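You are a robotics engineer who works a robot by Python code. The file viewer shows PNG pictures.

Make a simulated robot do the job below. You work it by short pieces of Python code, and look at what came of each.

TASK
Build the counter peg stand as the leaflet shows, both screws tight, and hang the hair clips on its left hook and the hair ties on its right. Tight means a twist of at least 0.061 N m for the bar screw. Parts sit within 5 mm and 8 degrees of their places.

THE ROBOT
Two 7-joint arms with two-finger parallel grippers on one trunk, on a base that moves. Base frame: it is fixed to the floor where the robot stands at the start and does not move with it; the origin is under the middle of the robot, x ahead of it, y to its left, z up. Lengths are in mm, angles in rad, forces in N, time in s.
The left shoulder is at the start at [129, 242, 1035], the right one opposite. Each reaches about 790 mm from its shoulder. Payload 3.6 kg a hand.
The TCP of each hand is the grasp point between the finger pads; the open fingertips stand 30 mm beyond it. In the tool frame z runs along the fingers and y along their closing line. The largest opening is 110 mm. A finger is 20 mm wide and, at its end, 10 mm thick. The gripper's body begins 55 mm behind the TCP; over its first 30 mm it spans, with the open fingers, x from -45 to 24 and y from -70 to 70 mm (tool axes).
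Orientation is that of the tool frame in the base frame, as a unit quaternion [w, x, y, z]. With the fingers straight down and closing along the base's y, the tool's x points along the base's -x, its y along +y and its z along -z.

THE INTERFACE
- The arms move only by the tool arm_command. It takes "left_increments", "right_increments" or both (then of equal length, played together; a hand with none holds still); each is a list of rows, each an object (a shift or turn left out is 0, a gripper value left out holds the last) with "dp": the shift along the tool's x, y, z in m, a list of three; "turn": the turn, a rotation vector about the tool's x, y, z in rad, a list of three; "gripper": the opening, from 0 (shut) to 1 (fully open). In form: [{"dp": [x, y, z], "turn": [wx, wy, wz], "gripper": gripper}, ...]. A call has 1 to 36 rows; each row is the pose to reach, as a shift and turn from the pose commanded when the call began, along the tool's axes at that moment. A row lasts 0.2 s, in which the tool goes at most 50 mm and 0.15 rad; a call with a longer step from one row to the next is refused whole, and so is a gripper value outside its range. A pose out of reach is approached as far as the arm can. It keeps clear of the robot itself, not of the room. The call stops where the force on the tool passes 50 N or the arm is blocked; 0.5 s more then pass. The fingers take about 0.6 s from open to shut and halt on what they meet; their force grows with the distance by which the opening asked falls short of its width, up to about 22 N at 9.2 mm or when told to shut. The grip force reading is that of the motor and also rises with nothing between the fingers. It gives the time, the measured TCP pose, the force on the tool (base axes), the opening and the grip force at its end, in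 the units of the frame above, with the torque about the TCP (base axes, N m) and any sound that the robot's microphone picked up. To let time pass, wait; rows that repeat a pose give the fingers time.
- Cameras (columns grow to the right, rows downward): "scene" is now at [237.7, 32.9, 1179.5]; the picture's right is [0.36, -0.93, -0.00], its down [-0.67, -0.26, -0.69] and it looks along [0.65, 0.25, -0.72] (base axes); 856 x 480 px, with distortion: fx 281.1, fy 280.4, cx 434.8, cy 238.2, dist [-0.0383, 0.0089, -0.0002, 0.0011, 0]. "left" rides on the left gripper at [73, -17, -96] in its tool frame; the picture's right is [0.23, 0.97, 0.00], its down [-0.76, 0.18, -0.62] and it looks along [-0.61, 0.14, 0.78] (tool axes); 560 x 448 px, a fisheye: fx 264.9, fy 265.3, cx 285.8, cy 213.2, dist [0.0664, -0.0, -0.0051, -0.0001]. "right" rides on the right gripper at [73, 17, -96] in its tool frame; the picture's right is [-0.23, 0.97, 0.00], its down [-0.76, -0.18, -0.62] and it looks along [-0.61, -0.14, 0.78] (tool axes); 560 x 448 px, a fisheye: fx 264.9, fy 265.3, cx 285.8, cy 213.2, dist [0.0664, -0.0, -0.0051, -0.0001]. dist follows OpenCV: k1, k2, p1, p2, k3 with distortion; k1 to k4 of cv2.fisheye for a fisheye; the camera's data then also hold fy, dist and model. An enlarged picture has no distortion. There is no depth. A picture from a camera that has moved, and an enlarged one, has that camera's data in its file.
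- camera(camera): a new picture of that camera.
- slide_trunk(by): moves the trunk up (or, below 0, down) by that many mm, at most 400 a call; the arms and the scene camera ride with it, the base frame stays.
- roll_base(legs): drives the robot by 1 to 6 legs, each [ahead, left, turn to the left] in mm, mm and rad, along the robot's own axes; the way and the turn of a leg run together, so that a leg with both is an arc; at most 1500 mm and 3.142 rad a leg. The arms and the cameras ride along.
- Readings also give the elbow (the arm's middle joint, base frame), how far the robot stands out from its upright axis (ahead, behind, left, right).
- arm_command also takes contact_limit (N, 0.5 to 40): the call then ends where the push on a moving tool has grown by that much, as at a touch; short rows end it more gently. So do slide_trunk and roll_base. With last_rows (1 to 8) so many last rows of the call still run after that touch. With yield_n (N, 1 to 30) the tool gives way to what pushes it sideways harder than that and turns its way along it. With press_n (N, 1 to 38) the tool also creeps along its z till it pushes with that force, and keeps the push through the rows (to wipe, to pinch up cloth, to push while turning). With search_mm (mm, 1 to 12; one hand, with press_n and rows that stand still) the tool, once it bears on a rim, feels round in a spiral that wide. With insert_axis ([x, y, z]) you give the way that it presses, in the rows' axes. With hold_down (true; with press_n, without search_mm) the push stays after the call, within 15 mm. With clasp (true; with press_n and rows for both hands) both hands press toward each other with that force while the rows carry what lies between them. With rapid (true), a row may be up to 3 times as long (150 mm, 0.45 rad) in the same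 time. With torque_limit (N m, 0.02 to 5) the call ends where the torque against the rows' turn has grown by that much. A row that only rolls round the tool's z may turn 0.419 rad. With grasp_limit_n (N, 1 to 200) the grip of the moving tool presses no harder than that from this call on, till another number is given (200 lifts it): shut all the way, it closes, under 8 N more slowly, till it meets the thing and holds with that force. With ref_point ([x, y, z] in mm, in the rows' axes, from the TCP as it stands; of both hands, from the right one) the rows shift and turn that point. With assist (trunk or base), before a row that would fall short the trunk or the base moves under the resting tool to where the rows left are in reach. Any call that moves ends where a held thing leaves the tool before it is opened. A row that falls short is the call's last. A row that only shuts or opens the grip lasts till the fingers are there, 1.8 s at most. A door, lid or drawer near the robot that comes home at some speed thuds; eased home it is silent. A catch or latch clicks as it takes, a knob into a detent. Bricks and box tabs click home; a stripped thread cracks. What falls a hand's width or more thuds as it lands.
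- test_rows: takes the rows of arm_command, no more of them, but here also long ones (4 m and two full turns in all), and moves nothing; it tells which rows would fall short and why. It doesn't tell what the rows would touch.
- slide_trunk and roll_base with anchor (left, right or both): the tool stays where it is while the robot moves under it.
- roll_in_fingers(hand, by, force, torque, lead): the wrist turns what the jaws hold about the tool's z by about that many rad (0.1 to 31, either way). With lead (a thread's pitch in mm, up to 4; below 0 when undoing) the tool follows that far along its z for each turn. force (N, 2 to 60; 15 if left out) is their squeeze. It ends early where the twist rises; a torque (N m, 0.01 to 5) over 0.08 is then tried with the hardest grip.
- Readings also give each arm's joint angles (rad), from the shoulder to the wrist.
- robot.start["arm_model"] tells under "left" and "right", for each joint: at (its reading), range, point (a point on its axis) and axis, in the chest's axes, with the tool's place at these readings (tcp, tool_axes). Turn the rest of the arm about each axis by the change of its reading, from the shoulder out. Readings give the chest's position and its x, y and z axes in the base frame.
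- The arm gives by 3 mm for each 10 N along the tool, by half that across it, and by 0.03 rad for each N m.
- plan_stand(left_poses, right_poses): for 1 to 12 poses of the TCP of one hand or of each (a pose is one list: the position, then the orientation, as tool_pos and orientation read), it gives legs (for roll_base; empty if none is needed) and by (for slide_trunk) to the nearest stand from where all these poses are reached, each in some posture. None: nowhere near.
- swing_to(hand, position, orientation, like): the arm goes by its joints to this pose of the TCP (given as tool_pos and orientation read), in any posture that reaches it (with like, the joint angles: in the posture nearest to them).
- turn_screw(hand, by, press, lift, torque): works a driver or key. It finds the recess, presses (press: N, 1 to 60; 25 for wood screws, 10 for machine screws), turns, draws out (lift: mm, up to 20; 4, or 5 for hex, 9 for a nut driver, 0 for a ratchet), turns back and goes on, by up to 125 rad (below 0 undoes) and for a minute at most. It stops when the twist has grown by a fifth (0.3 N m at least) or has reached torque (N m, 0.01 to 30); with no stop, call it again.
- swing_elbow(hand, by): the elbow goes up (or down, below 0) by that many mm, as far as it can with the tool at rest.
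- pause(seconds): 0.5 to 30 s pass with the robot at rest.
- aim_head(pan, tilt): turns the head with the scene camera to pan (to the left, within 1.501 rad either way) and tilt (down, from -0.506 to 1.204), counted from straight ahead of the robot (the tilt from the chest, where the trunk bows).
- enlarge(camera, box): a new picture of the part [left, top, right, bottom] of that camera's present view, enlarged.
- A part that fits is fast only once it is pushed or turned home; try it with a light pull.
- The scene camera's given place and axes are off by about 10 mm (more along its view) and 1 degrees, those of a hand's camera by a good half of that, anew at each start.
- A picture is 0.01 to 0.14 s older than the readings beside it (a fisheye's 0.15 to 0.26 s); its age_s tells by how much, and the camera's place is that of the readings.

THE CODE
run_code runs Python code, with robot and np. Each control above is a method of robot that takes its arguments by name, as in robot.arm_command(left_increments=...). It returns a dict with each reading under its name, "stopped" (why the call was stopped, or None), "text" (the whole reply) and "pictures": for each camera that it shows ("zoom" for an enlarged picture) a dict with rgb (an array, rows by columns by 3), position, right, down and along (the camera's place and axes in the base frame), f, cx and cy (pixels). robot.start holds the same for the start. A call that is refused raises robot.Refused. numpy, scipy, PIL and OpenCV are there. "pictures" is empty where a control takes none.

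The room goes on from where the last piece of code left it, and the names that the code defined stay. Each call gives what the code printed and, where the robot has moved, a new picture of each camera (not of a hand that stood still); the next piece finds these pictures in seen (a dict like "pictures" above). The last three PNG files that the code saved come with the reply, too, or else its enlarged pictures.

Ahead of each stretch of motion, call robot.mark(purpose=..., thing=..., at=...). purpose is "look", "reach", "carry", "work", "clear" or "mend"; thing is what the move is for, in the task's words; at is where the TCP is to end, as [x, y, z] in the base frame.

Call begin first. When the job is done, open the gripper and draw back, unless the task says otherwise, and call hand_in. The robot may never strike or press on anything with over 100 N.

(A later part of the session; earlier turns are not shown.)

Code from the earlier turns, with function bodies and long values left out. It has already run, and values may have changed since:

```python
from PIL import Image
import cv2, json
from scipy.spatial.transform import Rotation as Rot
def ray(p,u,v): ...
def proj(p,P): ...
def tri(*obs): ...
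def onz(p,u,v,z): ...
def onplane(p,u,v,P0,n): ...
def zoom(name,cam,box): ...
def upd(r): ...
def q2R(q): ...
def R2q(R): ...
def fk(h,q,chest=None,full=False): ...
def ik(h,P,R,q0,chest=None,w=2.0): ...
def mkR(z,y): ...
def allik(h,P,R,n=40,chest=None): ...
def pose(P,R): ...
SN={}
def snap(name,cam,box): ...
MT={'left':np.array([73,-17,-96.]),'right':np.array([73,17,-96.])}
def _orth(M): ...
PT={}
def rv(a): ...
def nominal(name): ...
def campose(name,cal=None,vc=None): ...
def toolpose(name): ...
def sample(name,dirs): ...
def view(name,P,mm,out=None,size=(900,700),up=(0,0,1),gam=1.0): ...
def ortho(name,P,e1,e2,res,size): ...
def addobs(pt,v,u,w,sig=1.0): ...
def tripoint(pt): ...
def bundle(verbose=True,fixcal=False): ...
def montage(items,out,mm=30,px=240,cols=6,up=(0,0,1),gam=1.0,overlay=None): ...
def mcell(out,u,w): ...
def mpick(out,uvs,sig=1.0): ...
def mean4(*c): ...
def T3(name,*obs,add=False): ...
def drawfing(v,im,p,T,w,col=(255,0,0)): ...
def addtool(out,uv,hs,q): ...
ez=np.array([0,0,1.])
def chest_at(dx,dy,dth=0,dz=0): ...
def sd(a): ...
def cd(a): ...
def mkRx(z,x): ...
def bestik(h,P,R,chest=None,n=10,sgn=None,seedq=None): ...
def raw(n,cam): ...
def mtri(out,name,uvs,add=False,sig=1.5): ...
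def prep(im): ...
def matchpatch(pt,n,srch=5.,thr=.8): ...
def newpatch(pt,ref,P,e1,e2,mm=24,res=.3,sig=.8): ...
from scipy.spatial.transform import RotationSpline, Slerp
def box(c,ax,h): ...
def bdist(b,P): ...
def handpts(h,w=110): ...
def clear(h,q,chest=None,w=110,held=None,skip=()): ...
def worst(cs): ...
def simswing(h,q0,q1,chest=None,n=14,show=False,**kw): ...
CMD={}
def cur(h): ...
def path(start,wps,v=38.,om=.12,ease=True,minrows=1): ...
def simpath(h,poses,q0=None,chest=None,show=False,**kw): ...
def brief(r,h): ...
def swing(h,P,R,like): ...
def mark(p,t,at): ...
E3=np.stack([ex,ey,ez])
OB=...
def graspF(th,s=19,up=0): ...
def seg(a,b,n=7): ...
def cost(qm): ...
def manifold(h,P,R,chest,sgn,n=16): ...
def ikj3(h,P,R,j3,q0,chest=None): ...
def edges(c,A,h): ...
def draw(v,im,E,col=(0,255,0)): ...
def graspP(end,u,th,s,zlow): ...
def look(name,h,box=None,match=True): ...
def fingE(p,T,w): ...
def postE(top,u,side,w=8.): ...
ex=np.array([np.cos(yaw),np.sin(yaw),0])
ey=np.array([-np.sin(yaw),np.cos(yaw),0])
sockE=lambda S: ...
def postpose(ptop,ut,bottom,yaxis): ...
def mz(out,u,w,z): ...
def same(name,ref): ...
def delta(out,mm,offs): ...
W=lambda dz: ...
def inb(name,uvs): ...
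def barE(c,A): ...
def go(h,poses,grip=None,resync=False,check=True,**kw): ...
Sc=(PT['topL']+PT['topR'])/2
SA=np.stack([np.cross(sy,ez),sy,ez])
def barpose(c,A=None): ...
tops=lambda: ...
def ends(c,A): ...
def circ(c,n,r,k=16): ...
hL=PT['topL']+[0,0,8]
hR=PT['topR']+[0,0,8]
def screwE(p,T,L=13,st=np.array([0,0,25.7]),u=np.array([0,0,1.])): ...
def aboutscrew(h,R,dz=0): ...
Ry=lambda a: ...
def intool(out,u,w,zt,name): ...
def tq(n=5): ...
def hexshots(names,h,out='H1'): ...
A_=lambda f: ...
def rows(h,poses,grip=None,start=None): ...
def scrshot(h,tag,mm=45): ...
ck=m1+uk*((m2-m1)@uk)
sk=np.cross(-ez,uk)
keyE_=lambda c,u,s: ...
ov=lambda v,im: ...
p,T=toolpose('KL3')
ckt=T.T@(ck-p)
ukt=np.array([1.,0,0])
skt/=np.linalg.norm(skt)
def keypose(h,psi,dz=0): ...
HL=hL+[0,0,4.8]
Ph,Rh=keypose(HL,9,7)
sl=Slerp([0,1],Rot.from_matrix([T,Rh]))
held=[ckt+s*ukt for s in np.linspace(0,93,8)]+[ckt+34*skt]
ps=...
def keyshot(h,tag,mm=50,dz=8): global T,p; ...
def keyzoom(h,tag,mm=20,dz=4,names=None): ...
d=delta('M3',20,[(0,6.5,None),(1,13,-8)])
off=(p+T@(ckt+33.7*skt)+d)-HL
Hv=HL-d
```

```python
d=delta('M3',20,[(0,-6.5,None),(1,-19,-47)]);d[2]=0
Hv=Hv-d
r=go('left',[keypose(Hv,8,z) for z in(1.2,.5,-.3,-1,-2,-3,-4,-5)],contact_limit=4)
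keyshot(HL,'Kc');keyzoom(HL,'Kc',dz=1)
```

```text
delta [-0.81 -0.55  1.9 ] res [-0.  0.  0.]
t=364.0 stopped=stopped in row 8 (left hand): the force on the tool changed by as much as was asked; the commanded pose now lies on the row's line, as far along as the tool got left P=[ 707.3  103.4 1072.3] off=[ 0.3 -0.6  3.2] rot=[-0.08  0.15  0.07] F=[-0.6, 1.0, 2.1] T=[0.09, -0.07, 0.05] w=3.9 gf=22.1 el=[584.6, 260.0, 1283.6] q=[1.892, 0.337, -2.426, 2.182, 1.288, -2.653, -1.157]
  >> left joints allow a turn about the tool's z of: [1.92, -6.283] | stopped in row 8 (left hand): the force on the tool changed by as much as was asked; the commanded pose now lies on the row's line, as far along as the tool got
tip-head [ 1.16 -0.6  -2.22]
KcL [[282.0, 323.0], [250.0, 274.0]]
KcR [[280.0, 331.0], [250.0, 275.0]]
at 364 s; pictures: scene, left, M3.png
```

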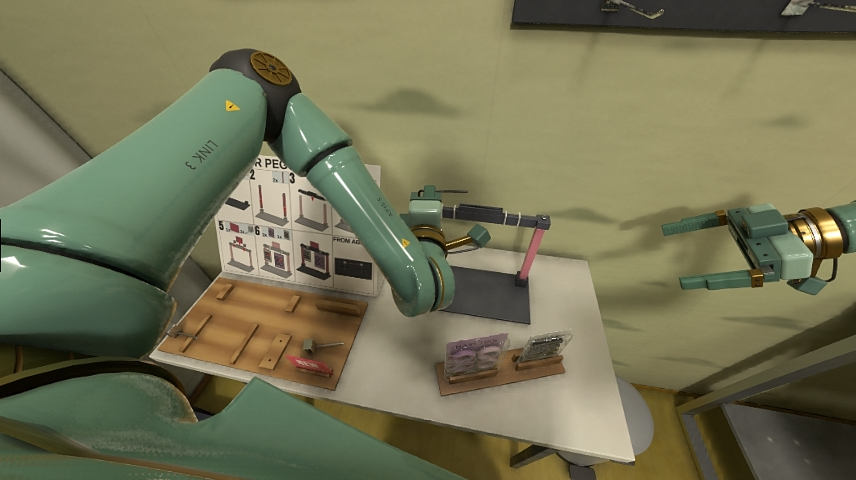

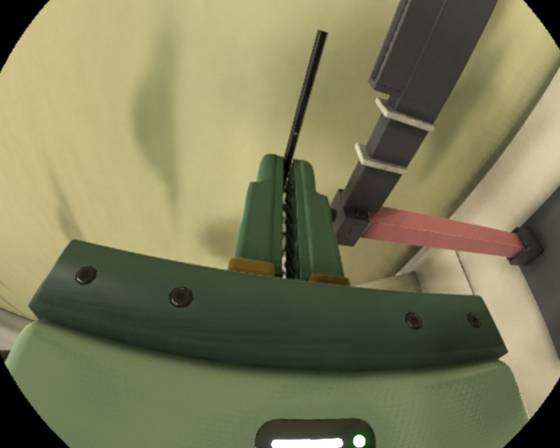

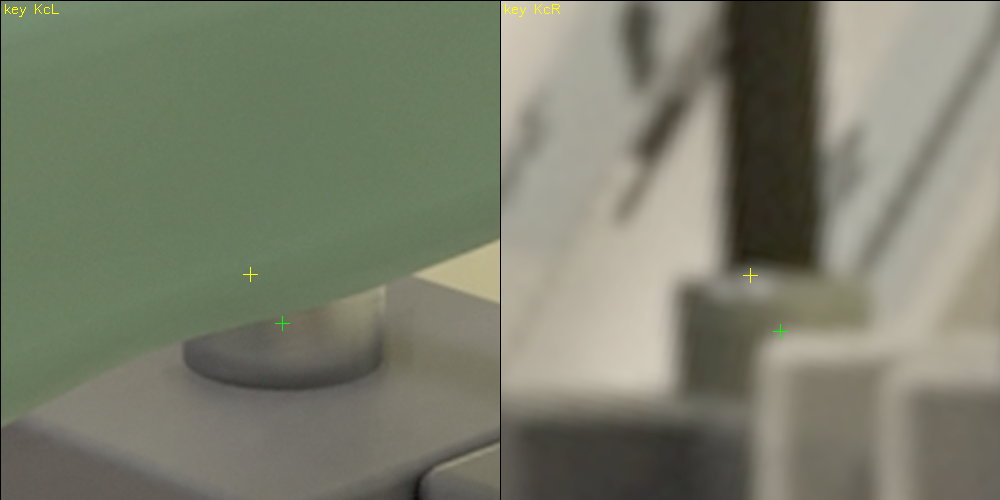

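```python
tt=ckt+33.7*skt
def stroke(deg,lim,dz=0,step=2.):
    P0,R0=CMD['left'];tip=P0+R0@tt;n=int(round(deg/step))
    ps=[]
    for i in range(1,n+1):
        R=rv([0,0,-np.radians(step*i)])@R0;ps.append((tip+[0,0,dz*min(1,i/2)]-R@tt,R))
    r=go('left',ps,torque_limit=lim)
    a=[r]+[upd(robot.pause(seconds=.5)) for i in range(3)]
    P,R=cur('left');M=np.array([np.array(x['left_wrist_torque'])-np.cross(R@tt,x.get('left_mean force',x['left_wrist_force'])) for x in a])
    print('turned',np.degrees(Rot.from_matrix(R@R0.T).as_rotvec()).round(1),'twist about screw',M[:,2].round(3) if False else [round(float(x['left_wrist_torque'][2]-np.cross(R@tt/1000,x.get('left_mean force',x['left_wrist_force']))[2]),3) for x in a],'F',a[-1]['left_mean force'])
    return r
r=stroke(24,0.15,-.3)
keyshot(HL,'Kd',mm=70,dz=14)
```

```text
t=367.7 stopped=None left P=[ 700.6  115.  1072.8] off=[ 2.1 -0.2  0.8] rot=[-0.32 -0.15 -0.04] F=[1.3, -1.8, 5.7] T=[-0.03, -0.17, -0.02] w=3.9 gf=22.1 el=[548.1, 360.6, 1276.3] q=[1.944, 0.661, -2.56, 2.335, 0.258, -1.979, -1.758]
  >> left joints allow a turn about the tool's z of: [1.222, -6.283]
turned [ -0.3  -0.2 -24.2] twist about screw [0.057, 0.042, 0.076, 0.078] F [0.54, -1.26, 3.78]
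tip-head [ 2.13 -1.09 -3.14]
at 369 s; pictures: scene, left, M3.png
```

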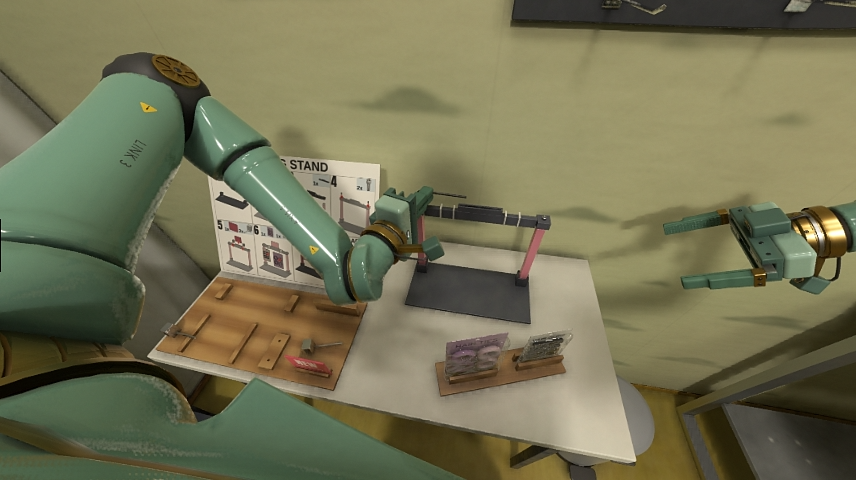

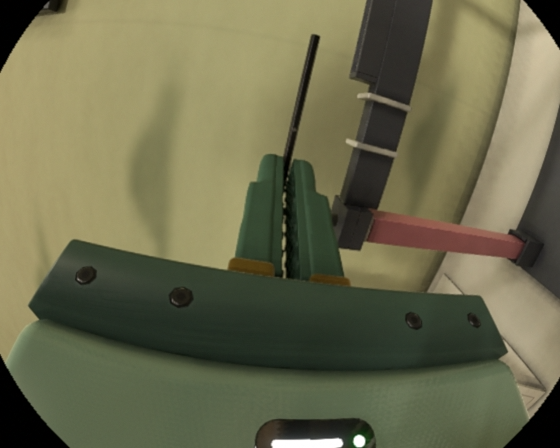

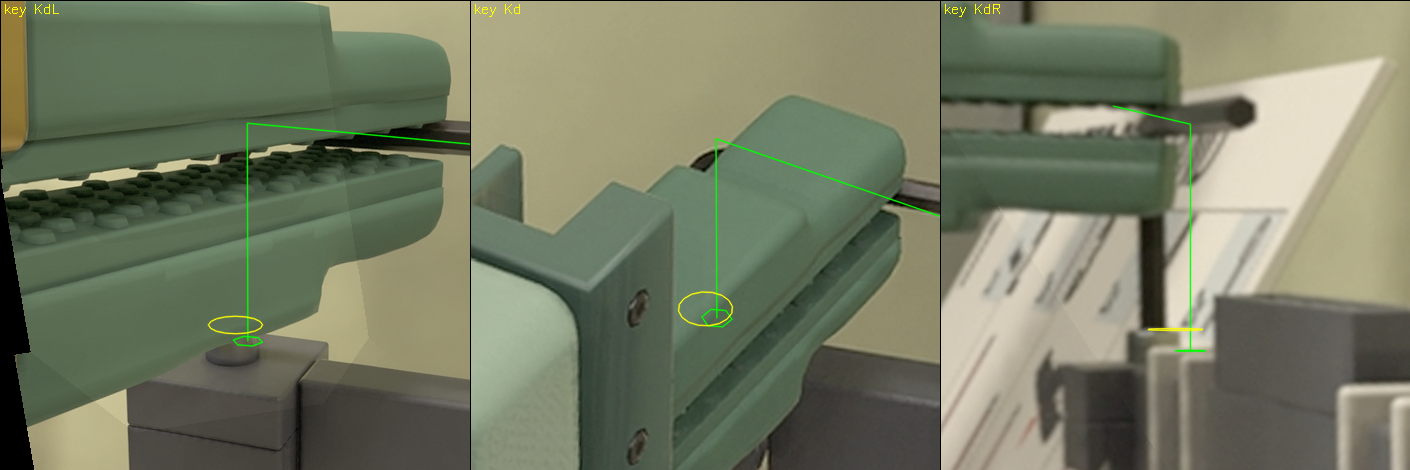

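```python
look('KdL2','left',[200,0,420,130],False);SN['KdL']['tiles']+=SN['KdL2']['tiles']
c=p+T@ckt;u0=rv([0,0,np.radians(13)])@T@ukt;eguess=HL+[-2,0,31]+92.6*u0
montage([('end',n,eguess) for n in('KdL','Kd','KdR')]+[('head',n,HL+[0,0,14]) for n in('KdL','Kd','KdR')],'M3',mm=50,px=400,cols=3,gam=.6)
```

```text
at 369 s; pictures: M3.png
```

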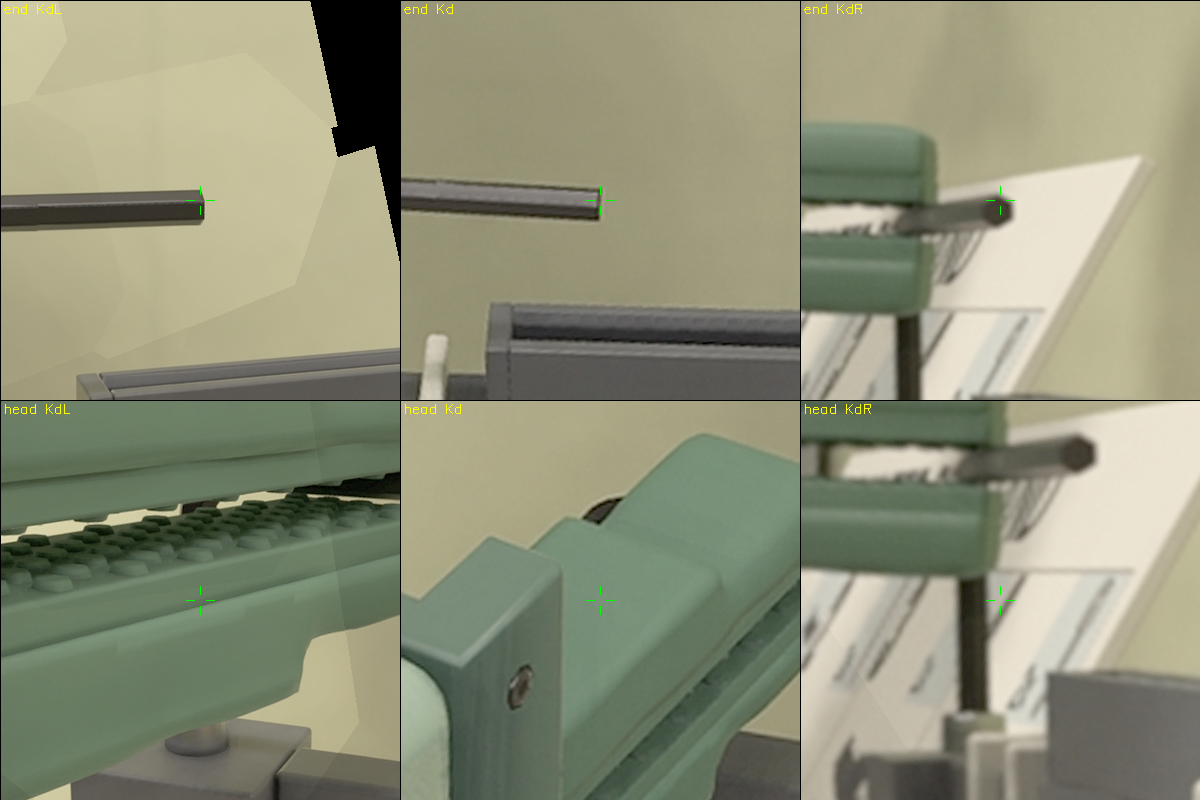

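```python
ke=mtri('M3','kend',[(202,206),(600,204),(997,211)])
kh=mtri('M3','khead',[(196,731),(974,753)])
lab,v,a,b=mcell('M3',972,590);kc=onplane(v,a,b,kh,ey);kc[2]=ke[2];print(kc,np.linalg.norm(ke-kc))
print('tool: end',T.T@(ke-p),'corner',T.T@(kc-p));uk_=(ke-kc)/np.linalg.norm(ke-kc);print('psi key',np.degrees(np.arctan2(uk_@ex,-uk_@ey)),'psi hand',np.degrees(np.arctan2(T[:,0]@ex,-T[:,0]@ey)))
```

```text
kend [ 729.9   37.6 1070.4] [0.2, 0.4, 0.5]
khead [ 727.3  129.7 1035.9] [1.4, 1.4]
[ 726.6  129.6 1070.4] 92.05916575767999
tool: end [69.344 -0.175 45.016] corner [-20.036   0.053  22.966]
psi key -2.2184182814079794 psi hand -16.072717050245735
at 369 s; pictures: none, as the robot has not moved
```

```python
CMD['left']=(p,T)
psk=np.degrees(np.arctan2(uk_@ex,-uk_@ey))
def handon(L,zk_,psi,dz=0):
    R=rv([0,0,np.radians(psi-np.degrees(np.arctan2(T[:,0]@ex,-T[:,0]@ey)))])@T
    return kc+L*uk_+[0,0,dz]-R@[0,0,zk_],R
ps=[handon(L,z,a,dz) for L,z,a,dz in((24,25,-15.5,.3),(32,22,-14,.3),(44,21,-10,.2),(57,22,-6,.1),(68,23,-3,0),(72,23,psk,0),(72,23,psk,0))]
print([ (a[0]-p).round(1) for a in ps]);simpath('left',ps,w=7)
mark('work','hex key',ps[-1][0])
r=go('left',[(p+[0,0,.5],T)]*2,grip=7.2)
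r=go('left',ps)
def keyshot2(h,tag,L=72):
    global p,T
    look(tag+'L','left',[200,60,440,290],False);snap(tag,'scene',[360,150,620,250]);snap(tag+'R','right',[210,110,344,240]);p,T=toolpose(tag+'L')
    montage([('key',n,(h+[0,0,16]+p+T@[0,0,23])/2) for n in(tag+'L',tag)]+[('key',tag+'R',h+[0,0,16])],'M3',mm=110,px=470,cols=3,gam=.7,overlay=lambda v,im:None)
keyshot2(HL,'Ke')
```

```text
[array([ 2.9, -4.2,  0.2]), array([  6. , -13.3,   0.1]), array([  7.3, -27. ,  -0.1]), array([  6.6, -41.4,  -0.1]), array([  6. , -53.5,  -0.2]), array([  6.2, -57.9,  -0.2]), array([  6.2, -57.9,  -0.2])]
sim 7 rows err 0.0 margin 0.03 {'upper': (161, 'leaf', 6), 'fore': (58, 'ties', 6), 'wrist': (63, 'ties', 6), 'body': (60, 'bar', 1), 'fing': (10, 'bar', 1)}
t=370.1 stopped=None left P=[ 700.5  115.2 1072.7] off=[0.5 0.5 0.8] rot=[ 0.04  0.08 -0.01] F=[-0.4, -0.1, -0.4] T=[-0.02, 0.02, -0.01] w=7.7 gf=0.1 el=[546.3, 363.5, 1279.9] q=[1.908, 0.675, -2.541, 2.32, 0.232, -1.963, -1.782]
  >> left joints allow a turn about the tool's z of: [1.222, -6.283]
t=371.9 stopped=None left P=[ 705.4   57.9 1071.4] off=[-0.8  1.1  0.2] rot=[ 0.22  0.07 -0.16] F=[0.3, -0.4, -0.5] T=[0.0, -0.02, -0.02] w=7.7 gf=0.2 el=[566.5, 315.3, 1184.7] q=[1.538, 0.539, -2.012, 2.187, 0.632, -2.379, -1.881]
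  >> left joints allow a turn about the tool's z of: [1.745, -6.283] | heard: thud
at 372 s; pictures: scene, left, M3.png
```

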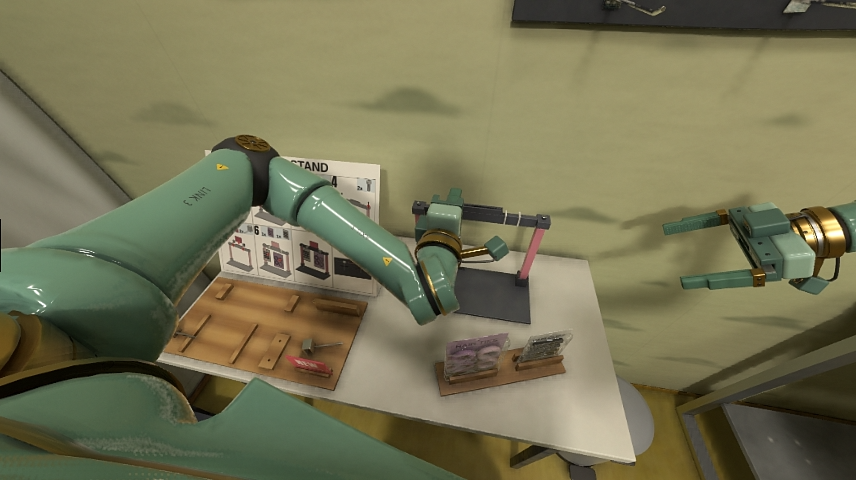

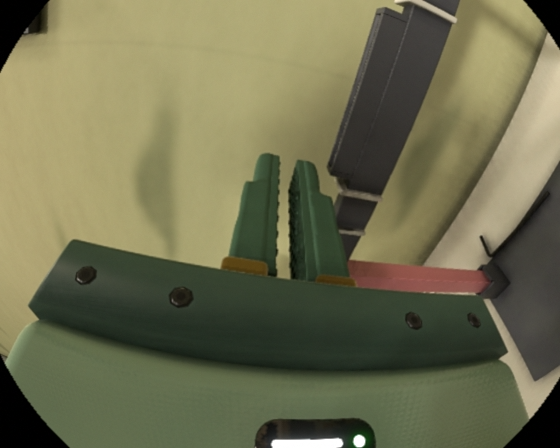

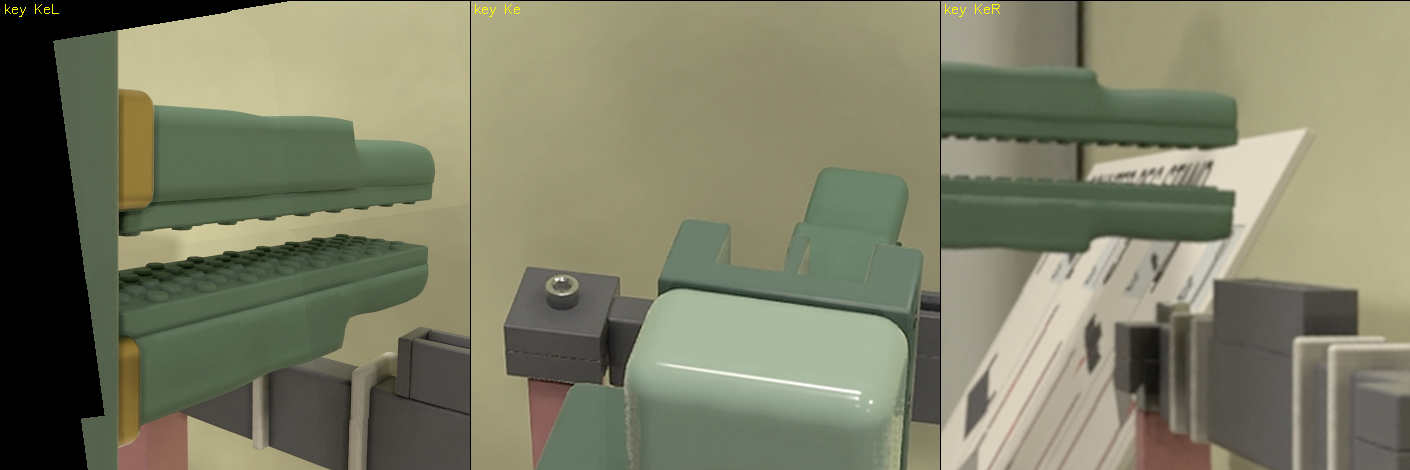

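```python
snap('Kf','scene',[380,220,560,320]);snap('KfL','left',[440,150,560,320]);snap('KfR','right',[220,30,340,140])
montage([('key',n,[765,95,823]) for n in('KfL','Kf','KfR')],'M3',mm=170,px=480,cols=3,gam=.6,overlay=lambda v,im:None)
im,_=ortho('KfL',[765,95,822],-ey,-ex,.25,(700,600));im2,_=ortho('KfR',[765,95,822],-ey,-ex,.25,(700,600));Image.fromarray((255*(np.hstack([im,im2])/255.)**.6).astype(np.uint8)).save('V1.png')
```

```text
at 372 s; pictures: M3.png, V1.png
```

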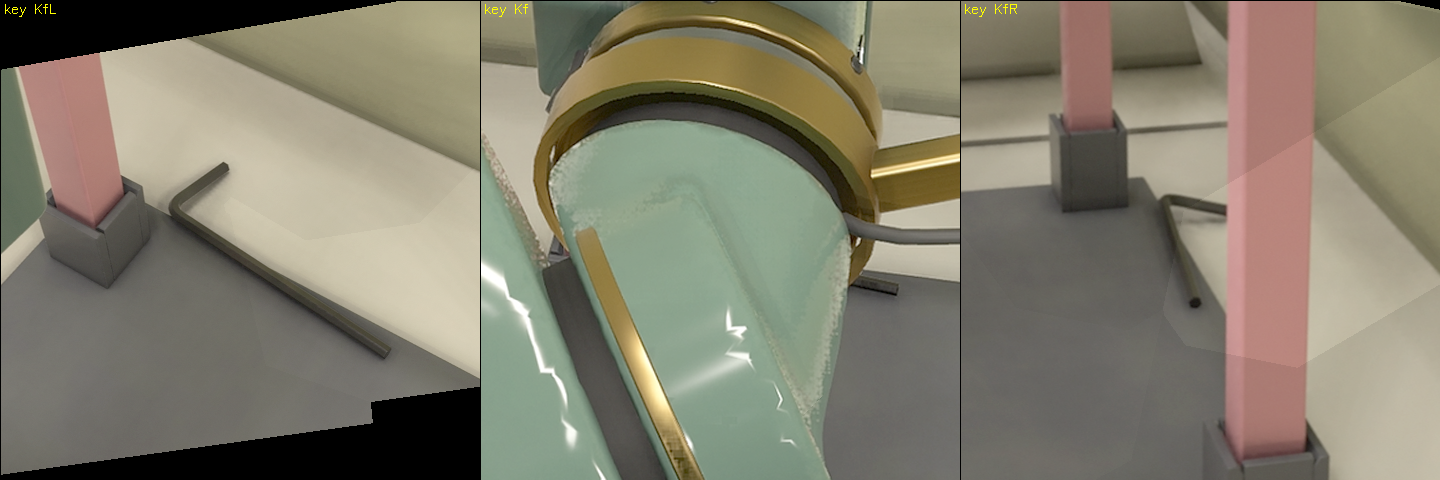

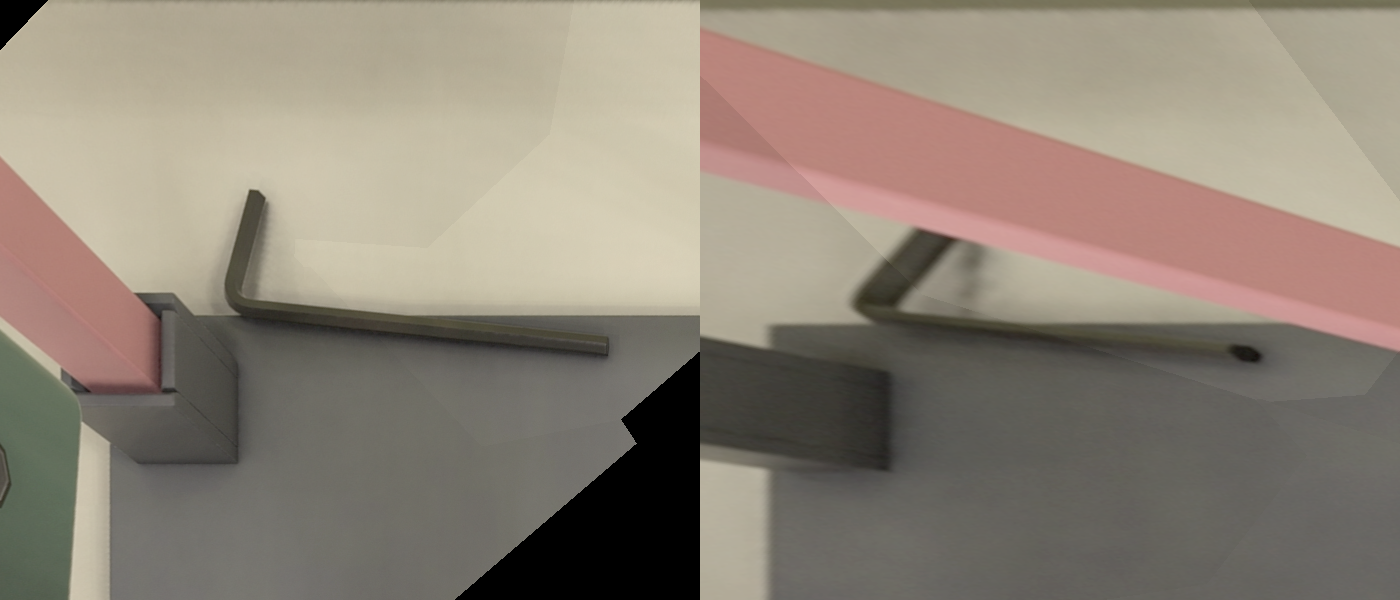

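```python
ke=mtri('M3','kend',[(387,353),(897,290),(1195,302)]);kc=mtri('M3','kcor',[(172,208),(1163,201)]);print(mz('M3',225,166,822.3))
print('plate back edge',mz('M3',478,378,826.7),mz('M3',150,203,826.7),'sock foot',mz('M3',108,287,826.7))
S_=lambda P:(SA@(np.array(P)-[Sc[0],Sc[1],0])).round(1)
print('stand frame',S_(ke),S_(kc),S_(mz('M3',225,166,822.3)),S_(mz('M3',478,378,826.7)),S_(mz('M3',108,287,826.7)))
b=raw('B','scene');print(S_(onz(b,464,249,826.7)),S_(onz(b,572,271,826.7)),S_(PT['sockL']))
```

```text
kend [753.1  29.1 829.6] [1.1, 0.7, 0.4]
kcor [756.4 119.2 829.8] [1.4, 1.4]
[789.1 120.  822.3]
plate back edge [765.3   1.4 826.7] [756.6 129.1 826.7] sock foot [721.  117.8 826.7]
stand frame [ 15.4  17.3 829.6] [ 25.3 106.9 829.8] [ 58.  105.3 822.3] [ 25.6 -11.2 826.7] [-10.1 108.1 826.7]
[-108.7  137.4  826.7] [-103.1 -138.1  826.7] [  0.6 120.1 856.9]
at 372 s; pictures: none, as the robot has not moved
```

```python
def handpts(h,w=110):
    g=[[x,y,z] for x in(-24,0,24) for y in np.linspace(-70,70,11) for z in(-55,-75,-95,-120)]+[[-47,y,z] for y in np.linspace(-32,32,5) for z in(-58,-80,-105)]
    s=np.sign(MT[h][1]);g+=[[x,s*y,z] for x,z in((78,-90),(98,-115),(60,-105),(80,-130),(45,-125)) for y in(-8,18,44)]
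    f=[[x,s*(w/2+t),z] for x in(-10,10) for s in(-1,1) for z,ts in((30,(0,10)),(18,(0,10)),(5,(0,15)),(-20,(0,15)),(-45,(0,20))) for t in ts]
    return np.array(g,float),np.array(f,float)
Wd=lambda x,y,z:np.array([Sc[0],Sc[1],0])+SA.T@[x,y,z]
OB['plate']=box(Wd(-40,0,823.5),SA,[66,137,3.2]);OB['bar']=box(Wd(0,0,1025),SA,[7,132,13]);OB['chan']=box(Wd(0,0,1040),SA,[5,42,7])
OB['endL']=box(Wd(0,120,1029),SA,[12,12,11]);OB['endR']=box(Wd(0,-120,1029),SA,[12,12,11]);OB['table']=box([630,180,720],E3,[215,480,100])
def rake(x,y,z,th,psi):
    d=rv([0,0,np.radians(psi)])@SA[0];R=mkRx(sd(th)*d-cd(th)*ez,ez);return Wd(x,y,z)-R@[-10,0,30],R
CMD['left']=toolpose('KeL');P0,R0=CMD['left']
a=rake(-45,75,935,60,-12);sl=Slerp([0,1],Rot.from_matrix([R0,a[1]]))
psA=path(CMD['left'],[(P0+[-45,12,0],sl(.25).as_matrix()),([645,85,1010],sl(.7).as_matrix()),a,rake(-5,60,865,54,-4),rake(30,57,842,52,0)],v=30,om=.12)
q=simpath('left',psA,w=54);print(q)
psB=[rake(31,57,z,52,0) for z in(836,831,828)];q=simpath('left',psB,q0=q,w=54)
psC=path(psB[-1],[rake(12,52,827.9,52,0),rake(-20,52,827.9,47,-6),rake(-58,52,827.9,40,-18)],v=8,om=.05);q=simpath('left',psC,q0=q,w=54);print(q)
print(robot.test_rows(left_increments=rows('left',psA+psB+psC[::3]))['text'][:300]);Image.new('RGB',(8,8)).save('x.png')
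```

```text
sim 20 rows err 0.0 margin 0.11 {'upper': (139, 'sign', 18), 'fore': (23, 'ties', 16), 'wrist': (28, 'ties', 16), 'body': (9, 'postL', 19), 'fing': (1, 'bar', 0)}
[ 1.053  0.551 -1.594  1.72   0.506 -1.573 -0.983]
sim 3 rows err 0.0 margin 0.81 {'upper': (135, 'sign', 2), 'fore': (45, 'ties', 2), 'wrist': (48, 'postL', 2), 'body': (8, 'postL', 2), 'fing': (5, 'plate', 2)}
sim 14 rows err 0.0 margin 0.53 {'upper': (128, 'sign', 3), 'fore': (17, 'ties', 7), 'wrist': (22, 'ties', 7), 'body': (10, 'postL', 0), 'fing': (1, 'plate', 4)}
[ 1.089  0.697 -1.695  1.983  0.618 -1.409 -1.229]
every row is in reach
at 372 s; pictures: scene, x.png
```

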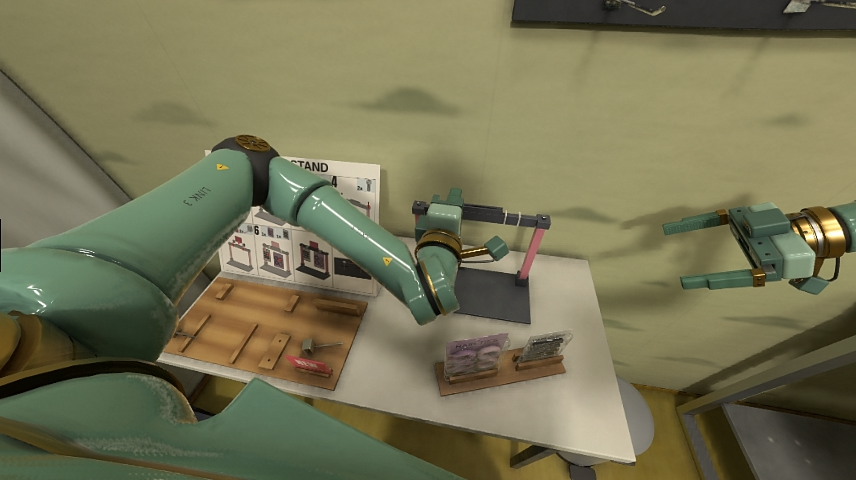

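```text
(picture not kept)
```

```python
mark('mend','hex key',psB[-1][0])
r=go('left',psA,grip=np.interp(np.arange(len(psA)),[0,5,12],[7.7,7.7,54]))
look('KgL','left',[130,60,460,290],False);snap('KgR','right',[220,30,340,140]);p,T=toolpose('KgL');print(S_(p+T@[-10,0,30]))
ov=lambda v,im:(draw(v,im,[(kc,ke),(kc,Wd(58,105.3,822.3))]),draw(v,im,[(psB[-1][0]+psB[-1][1]@[-10,s*27,30],psB[-1][0]+psB[-1][1]@[-10,s*37,30]) for s in(-1,1)],(0,255,255)))
montage([('key',n,Wd(20,62,835)) for n in('KgL','KgR')],'M3',mm=130,px=600,cols=2,gam=.6,up=(1,0,1),overlay=ov)
```

```text
t=376.6 stopped=None left P=[745.9  68.3 868.1] off=[-1.4 -0.2 -0.2] rot=[-0.21 -0.11  0.17] F=[-1.1, -0.4, 0.1] T=[-0.06, -0.03, -0.03] w=54.3 gf=0.0 el=[515.4, 321.3, 1071.6] q=[1.044, 0.55, -1.588, 1.712, 0.497, -1.567, -0.984]
  >> left joints allow a turn about the tool's z of: [2.618, -4.189]
[ 28.5  56.1 841.8]
at 377 s; pictures: scene, left, M3.png
```

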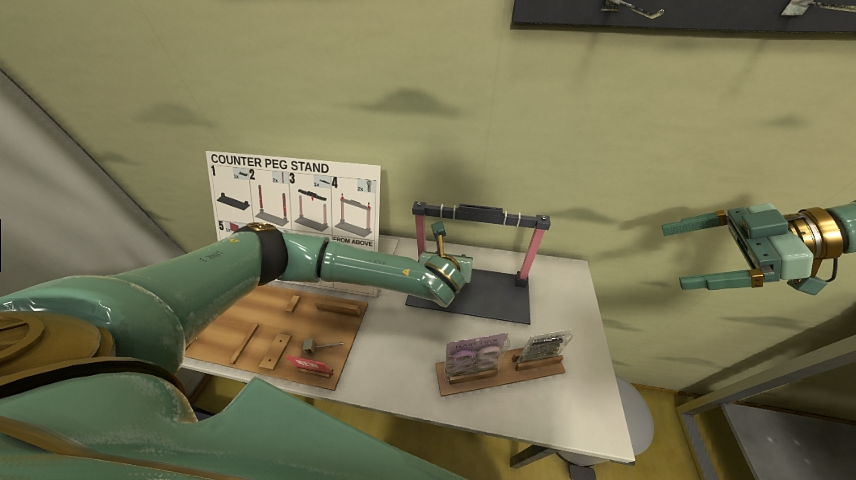

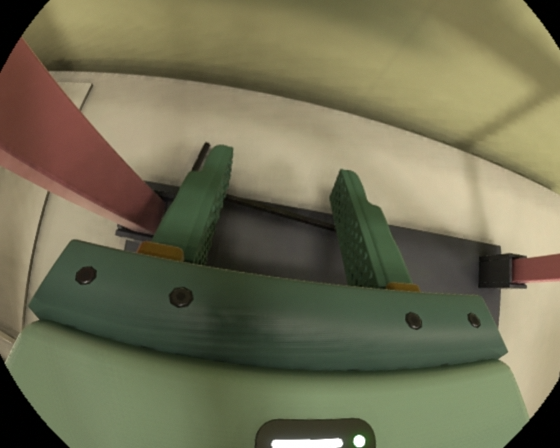

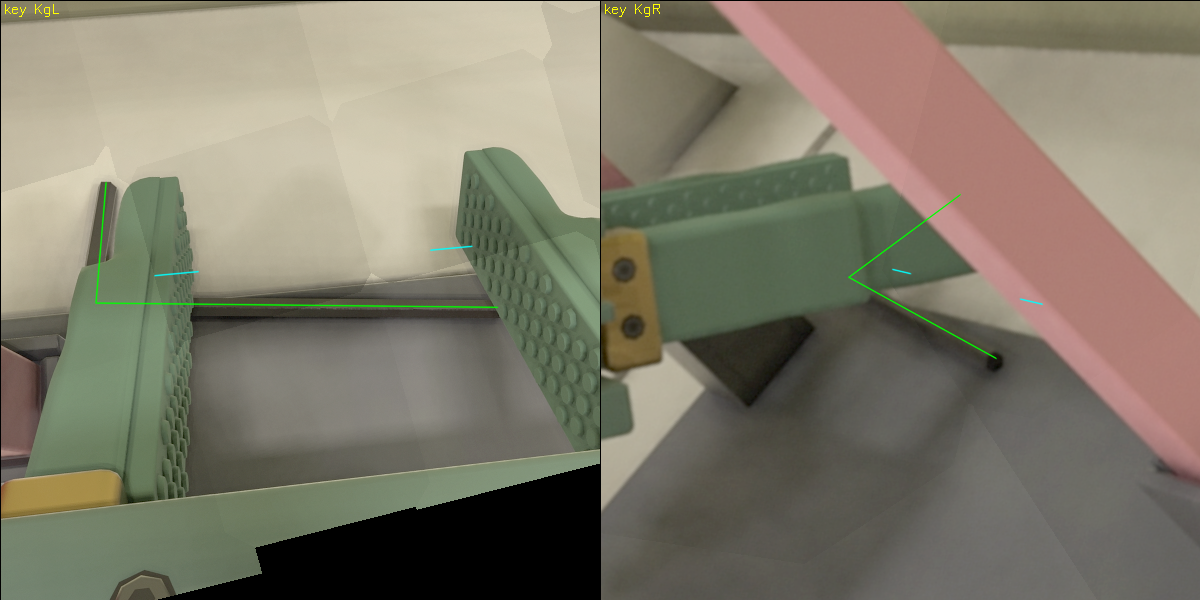

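```python
CMD['left']=(p,T)
mark('mend','hex key',psC[-1][0])
r=go('left',psB+psC,contact_limit=6)
look('KhL','left',[130,60,460,290],False);snap('KhR','right',[220,30,380,140]);snap('Kh','scene',[380,220,560,330]);p,T=toolpose('KhL');print(S_(p+T@[-10,0,30]))
ims=[ortho(n,Wd(-45,60,829),-SA[1],-SA[0],.3,(480,480))[0] for n in('KhL','KhR','Kh')];Image.fromarray((255*(np.hstack(ims)/255.)**.6).astype(np.uint8)).save('V1.png')
```

```text
t=381.1 stopped=None left P=[667.5  60.5 857.4] off=[ 1.5 -0.6  0.1] rot=[0.27 0.29 0.09] F=[0.4, -0.6, 0.9] T=[0.01, -0.01, 0.01] w=54.3 gf=0.2 el=[507.6, 362.6, 1092.6] q=[1.093, 0.695, -1.698, 1.972, 0.625, -1.405, -1.232]
  >> left joints allow a turn about the tool's z of: [2.443, -4.712]
[-57.2  51.7 827.6]
at 381 s; pictures: scene, left, V1.png
```

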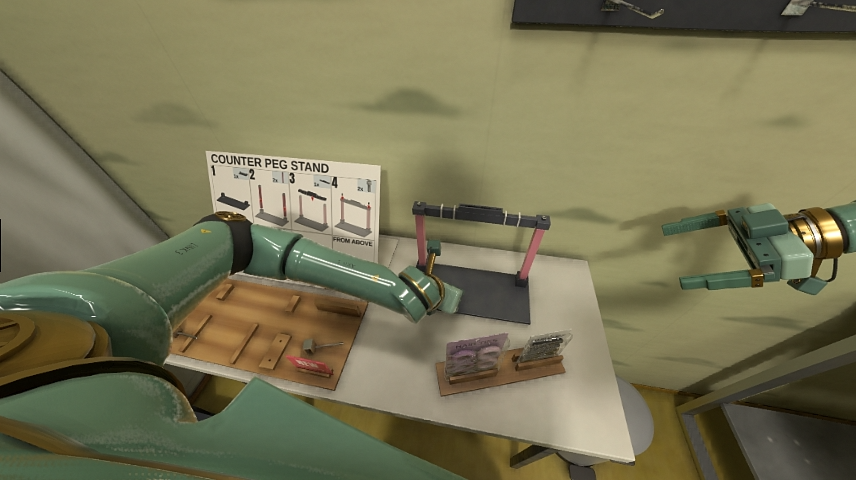

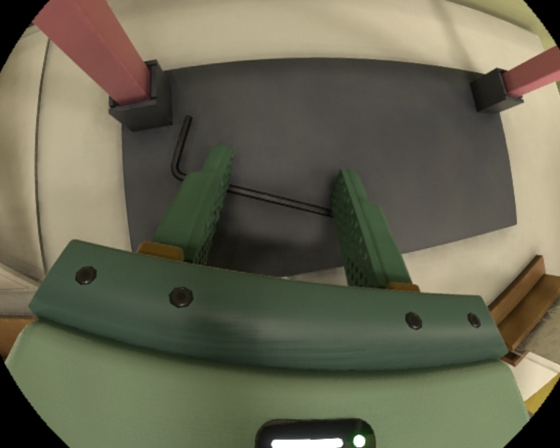

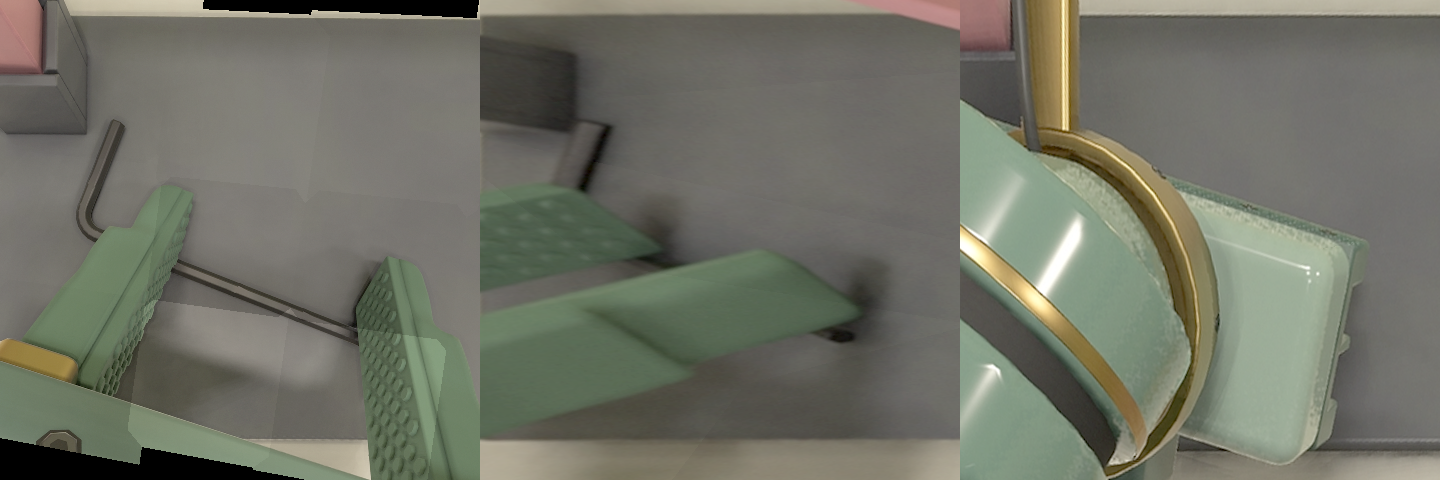

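```python
def handpts(h,w=110):
    g=[[x,y,z] for x in(-24,0,24) for y in np.linspace(-70,70,11) for z in(-55,-75,-95,-120)]+[[-47,y,z] for y in np.linspace(-32,32,5) for z in(-58,-80,-105)]
    s=np.sign(MT[h][1]);g+=[[x,s*y,z] for x,z in((78,-90),(98,-115),(60,-105),(80,-130),(45,-125)) for y in(0,18,36)]
    f=[[x,s*(w/2+t),z] for x in(-10,10) for s in(-1,1) for z,ts in((30,(0,10)),(18,(0,10)),(5,(0,15)),(-20,(0,15)),(-45,(0,20))) for t in ts]
    return np.array(g,float),np.array(f,float)
u1=SA.T@[-sd(20.95),-cd(20.95),0];c1=Wd(-41.9-20,108.3,828.7)
Rk=mkRx(-ez,-u1);Pk=c1+75*u1+[0,0,28];print(S_(Pk))
psD=path(CMD['left'],[rake(-78,52,827.9,40,-18)],v=7,ease=False)
sl=Slerp([0,1],Rot.from_matrix([psD[-1][1],Rk]))
psE=path(psD[-1],[rake(-71,52,838,40,-18),(Wd(-105,45,893),sl(.35).as_matrix()),(Pk+[-6,2,26],sl(.85).as_matrix()),(Pk+[0,0,15],Rk)],v=20,om=.11)
q=simpath('left',psD+psE,w=30);print(q,worst([clear('left',ik('left',Pk,Rk,q)[0],w=14)]))
```

```text
[-88.7  38.3 856.7]
sim 21 rows err 0.0 margin 0.45 {'upper': (140, 'leaf', 20), 'fore': (21, 'ties', 2), 'wrist': (23, 'ties', 2), 'body': (20, 'bar', 19), 'fing': (1, 'plate', 2)}
[ 1.073  0.497 -1.335  1.667  1.647 -1.881 -0.029] {'upper': (140, 'leaf', 0), 'fore': (27, 'bar', 0), 'wrist': (32, 'bar', 0), 'body': (36, 'bar', 0), 'fing': (0, 'plate', 0)}
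at 381 s; pictures: none, as the robot has not moved
```

```python
mark('mend','hex key',Pk)
r=go('left',psD,contact_limit=6)
r=go('left',psE,grip=np.interp(np.arange(len(psE)),[0,4,len(psE)-4],[54,54,14]))
look('KiL','left',[200,0,440,260],False);snap('Ki','scene',[380,240,560,340]);p,T=toolpose('KiL');print(p-CMD['left'][0])
s1=np.cross(-ez,u1)
montage([('key',n,c1+L*u1) for n,L in(('KiL',15),('KiL',75),('Ki',75))],'M3',mm=70,px=470,cols=3,gam=.55,up=None,overlay=lambda v,im:draw(v,im,keyE_(c1,u1,-s1)+keyE_(c1,u1,s1)))
```

```text
t=382.3 stopped=None left P=[647.3  59.4 858. ] off=[ 1.2 -0.3  0.7] rot=[0.21 0.19 0.2 ] F=[0.1, 0.5, 0.5] T=[0.01, -0.04, -0.03] w=54.3 gf=0.1 el=[504.8, 365.6, 1090.6] q=[1.061, 0.702, -1.702, 2.032, 0.609, -1.471, -1.183]
  >> left joints allow a turn about the tool's z of: [2.443, -4.538]
t=386.4 stopped=None left P=[648.3  42.7 872.6] off=[0.6 0.3 0.9] rot=[0.   0.   0.09] F=[-0.1, -0.6, 0.3] T=[-0.02, 0.02, 0.0] w=14.4 gf=0.0 el=[529.6, 303.4, 1079.1] q=[1.056, 0.494, -1.307, 1.672, 1.646, -1.908, -0.023]
  >> left joints allow a turn about the tool's z of: [2.967, -2.967]
[ 1.036 -0.136  0.882]
at 386 s; pictures: scene, left, M3.png
```

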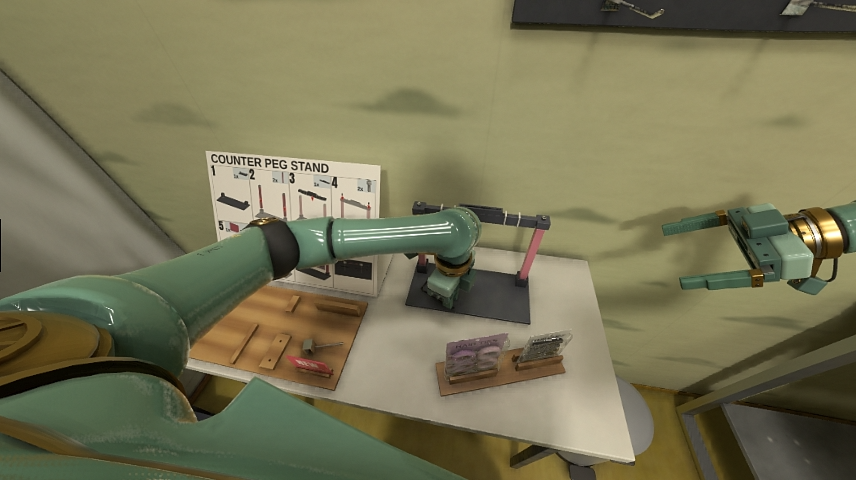

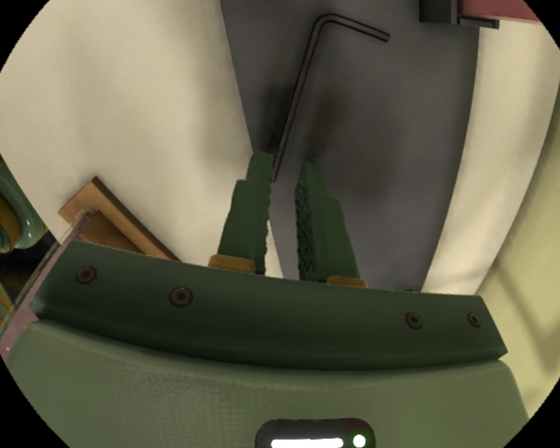

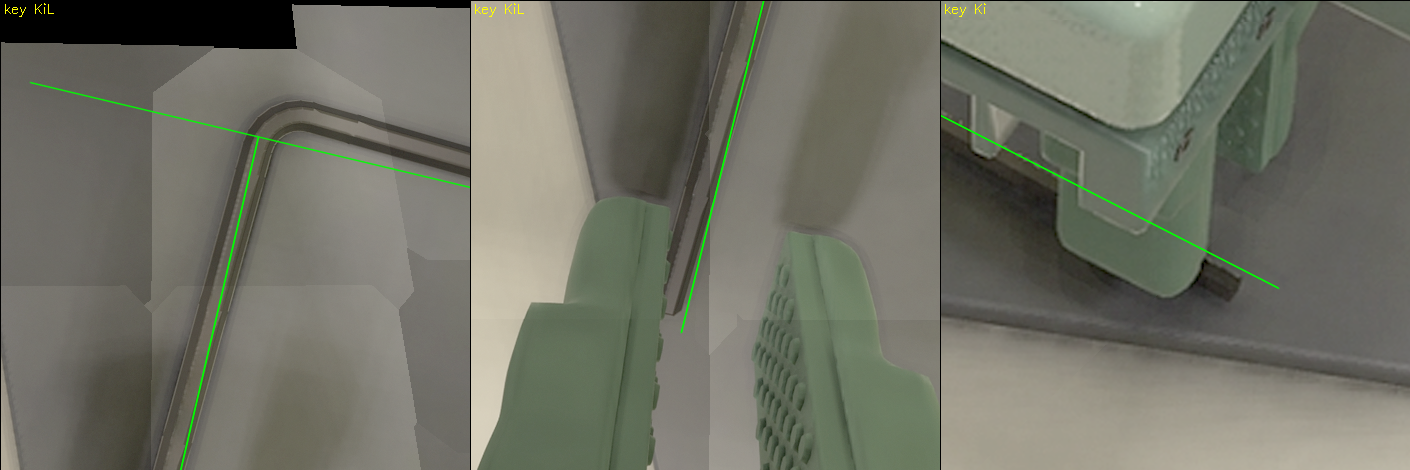

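```python
zp=828.7
A1,A2,A3,A4=mz('M3',252,160,zp),mz('M3',172,465,zp),mz('M3',758,5,zp),mz('M3',670,313,zp);B1,B2=mz('M3',340,125,zp),mz('M3',465,160,zp)
u1=(A4-A1)/np.linalg.norm(A4-A1);s1=np.cross(ez,u1);c1=A1+u1*(((B1+B2)/2-A1)@u1);print(S_(c1),u1,np.linalg.norm(A4-c1),(B2-B1)/np.linalg.norm(B2-B1),s1,mz('M3',1232,288,zp)-A4)
OB.pop('rhand')
Hc=np.array([615,-10,1078.])
for sgn in(1,-1):
    Rp=mkRx(-ez,sgn*u1);Pp=c1+66*u1+[0,0,28]
    Rho=mkRx(ey,-sgn*ex);Pho=Hc-66*ex-28.3*ey
    P0,R0=cur('right');sl=Slerp([0,1],Rot.from_matrix([R0,Rp]))
    ps1=path((P0,R0),[([640,-200,1075],sl(.35).as_matrix()),([635,-30,1010],sl(.9).as_matrix()),(Pp+[0,0,55],Rp),(Pp+[0,0,15],Rp)],v=40,om=.12)
    print(sgn);q=simpath('right',ps1,w=40);print(q)
    sl=Slerp([0,1],Rot.from_matrix([Rp,Rho]))
    ps2=path((Pp,Rp),[(Pp+[0,0,45],Rp),([610,0,1030],sl(.3).as_matrix()),(Pho+[10,0,5],sl(.9).as_matrix()),(Pho,Rho)],v=36,om=.12)
    q=simpath('right',ps2[1:],q0=q,w=4);print(q,fk('right',q,full=True)[2][3])
```

```text
[-60.1 112.7 828.7] [-0.314 -0.949  0.   ] 94.28381169015813 [ 0.947 -0.322  0.   ] [ 0.949 -0.314  0.   ] [-0.3  3.   0. ]
1
sim 15 rows err 0.0 margin 0.08 {'upper': (138, 'ties', 14), 'fore': (27, 'bar', 14), 'wrist': (28, 'bar', 14), 'body': (5, 'bar', 12), 'fing': (15, 'plate', 14)}
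[ 1.36  -0.317 -1.784  0.856 -2.18   1.54   2.546]
sim 18 rows err 0.0 margin 0.02 {'upper': (101, 'table', 14), 'fore': (35, 'chan', 0), 'wrist': (28, 'bar', 1), 'body': (3, 'bar', 1), 'fing': (39, 'plate', 0)}
[ 0.29  -0.213 -0.094  1.946 -2.438  2.141  2.982] [ 308.93  -210.71   945.704]
-1
sim 29 rows err 0.0 margin 0.07 {'upper': (145, 'ties', 28), 'fore': (27, 'bar', 28), 'wrist': (28, 'bar', 26), 'body': (2, 'endL', 26), 'fing': (15, 'plate', 28)}
[ 1.403 -0.327 -1.867  0.857 -2.064  1.482 -0.568]
sim 18 rows err 0.0 margin 0.1 {'upper': (161, 'ties', 0), 'fore': (35, 'chan', 0), 'wrist': (28, 'bar', 1), 'body': (3, 'bar', 1), 'fing': (39, 'plate', 0)}
[ 0.682  0.554 -0.87   1.947 -1.277  0.962  0.131] [ 364.911 -432.559 1017.697]
at 386 s; pictures: none, as the robot has not moved
```

```python
CMD['left']=(p,T);Rl=mkRx(-ez,ex);sl=Slerp([0,1],Rot.from_matrix([T,Rl]))
psL=path(CMD['left'],[(p+[-22,0,22],T),([600,90,1000],sl(.25).as_matrix()),([590,220,1110],Rl)],v=38,om=.13)
simpath('left',psL,w=16)
Rp=mkRx(-ez,-u1);Pp=c1+68*u1+[0,0,28];Rho=mkRx(ey,ex);Pho=Hc-68*ex-28.3*ey
snap('PR0','right',[240,100,334,194]);CMD['right']=toolpose('PR0');P0,R0=CMD['right'];sl=Slerp([0,1],Rot.from_matrix([R0,Rp]))
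ps1=path((P0,R0),[([640,-230,1090],sl(.4).as_matrix()),([620,-40,1040],sl(.9).as_matrix()),(Pp+[-24,0,90],Rp),(Pp+[-20,0,34],Rp),(Pp+[0,0,15],Rp)],v=42,om=.14)
q=simpath('right',ps1,w=30);print(q)
print(robot.test_rows(right_increments=rows('right',ps1))['text'][:300])
mark('mend','hex key',psL[-1][0])
r=go('left',psL,grip=16)
Image.new('RGB',(8,8)).save('x.png')
```

```text
sim 13 rows err 0.0 margin 0.3 {'upper': (141, 'leaf', 0), 'fore': (41, 'chan', 0), 'wrist': (41, 'bar', 0), 'body': (20, 'bar', 0), 'fing': (24, 'plate', 0)}
sim 27 rows err 0.0 margin 0.09 {'upper': (145, 'ties', 26), 'fore': (28, 'bar', 26), 'wrist': (29, 'bar', 26), 'body': (8, 'postL', 26), 'fing': (15, 'plate', 26)}
[ 1.394 -0.315 -1.846  0.873 -2.096  1.496 -0.568]
right hand would fall short: row 22, 23, 24, 25, 26, 27 (row 22: the arm would meet the other arm; short by 38.0 mm and 0.07 rad; the last pose is in reach with the trunk moved by -200.0 mm; with assist the robot looks for a place from which the rows are in reach)
t=389.3 stopped=None left P=[ 590.8  221.3 1109.3] off=[ 0.8  1.3 -0.7] rot=[ 0.11  0.12 -0.15] F=[0.2, 0.1, -0.6] T=[-0.01, -0.01, 0.02] w=16.3 gf=0.1 el=[460.6, 463.6, 1210.7] q=[1.403, 1.133, -1.028, 2.213, 2.569, -2.4, -0.974]
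  >> left joints allow a turn about the tool's z of: [2.269, -4.363]
at 389 s; pictures: scene, left, x.png
```

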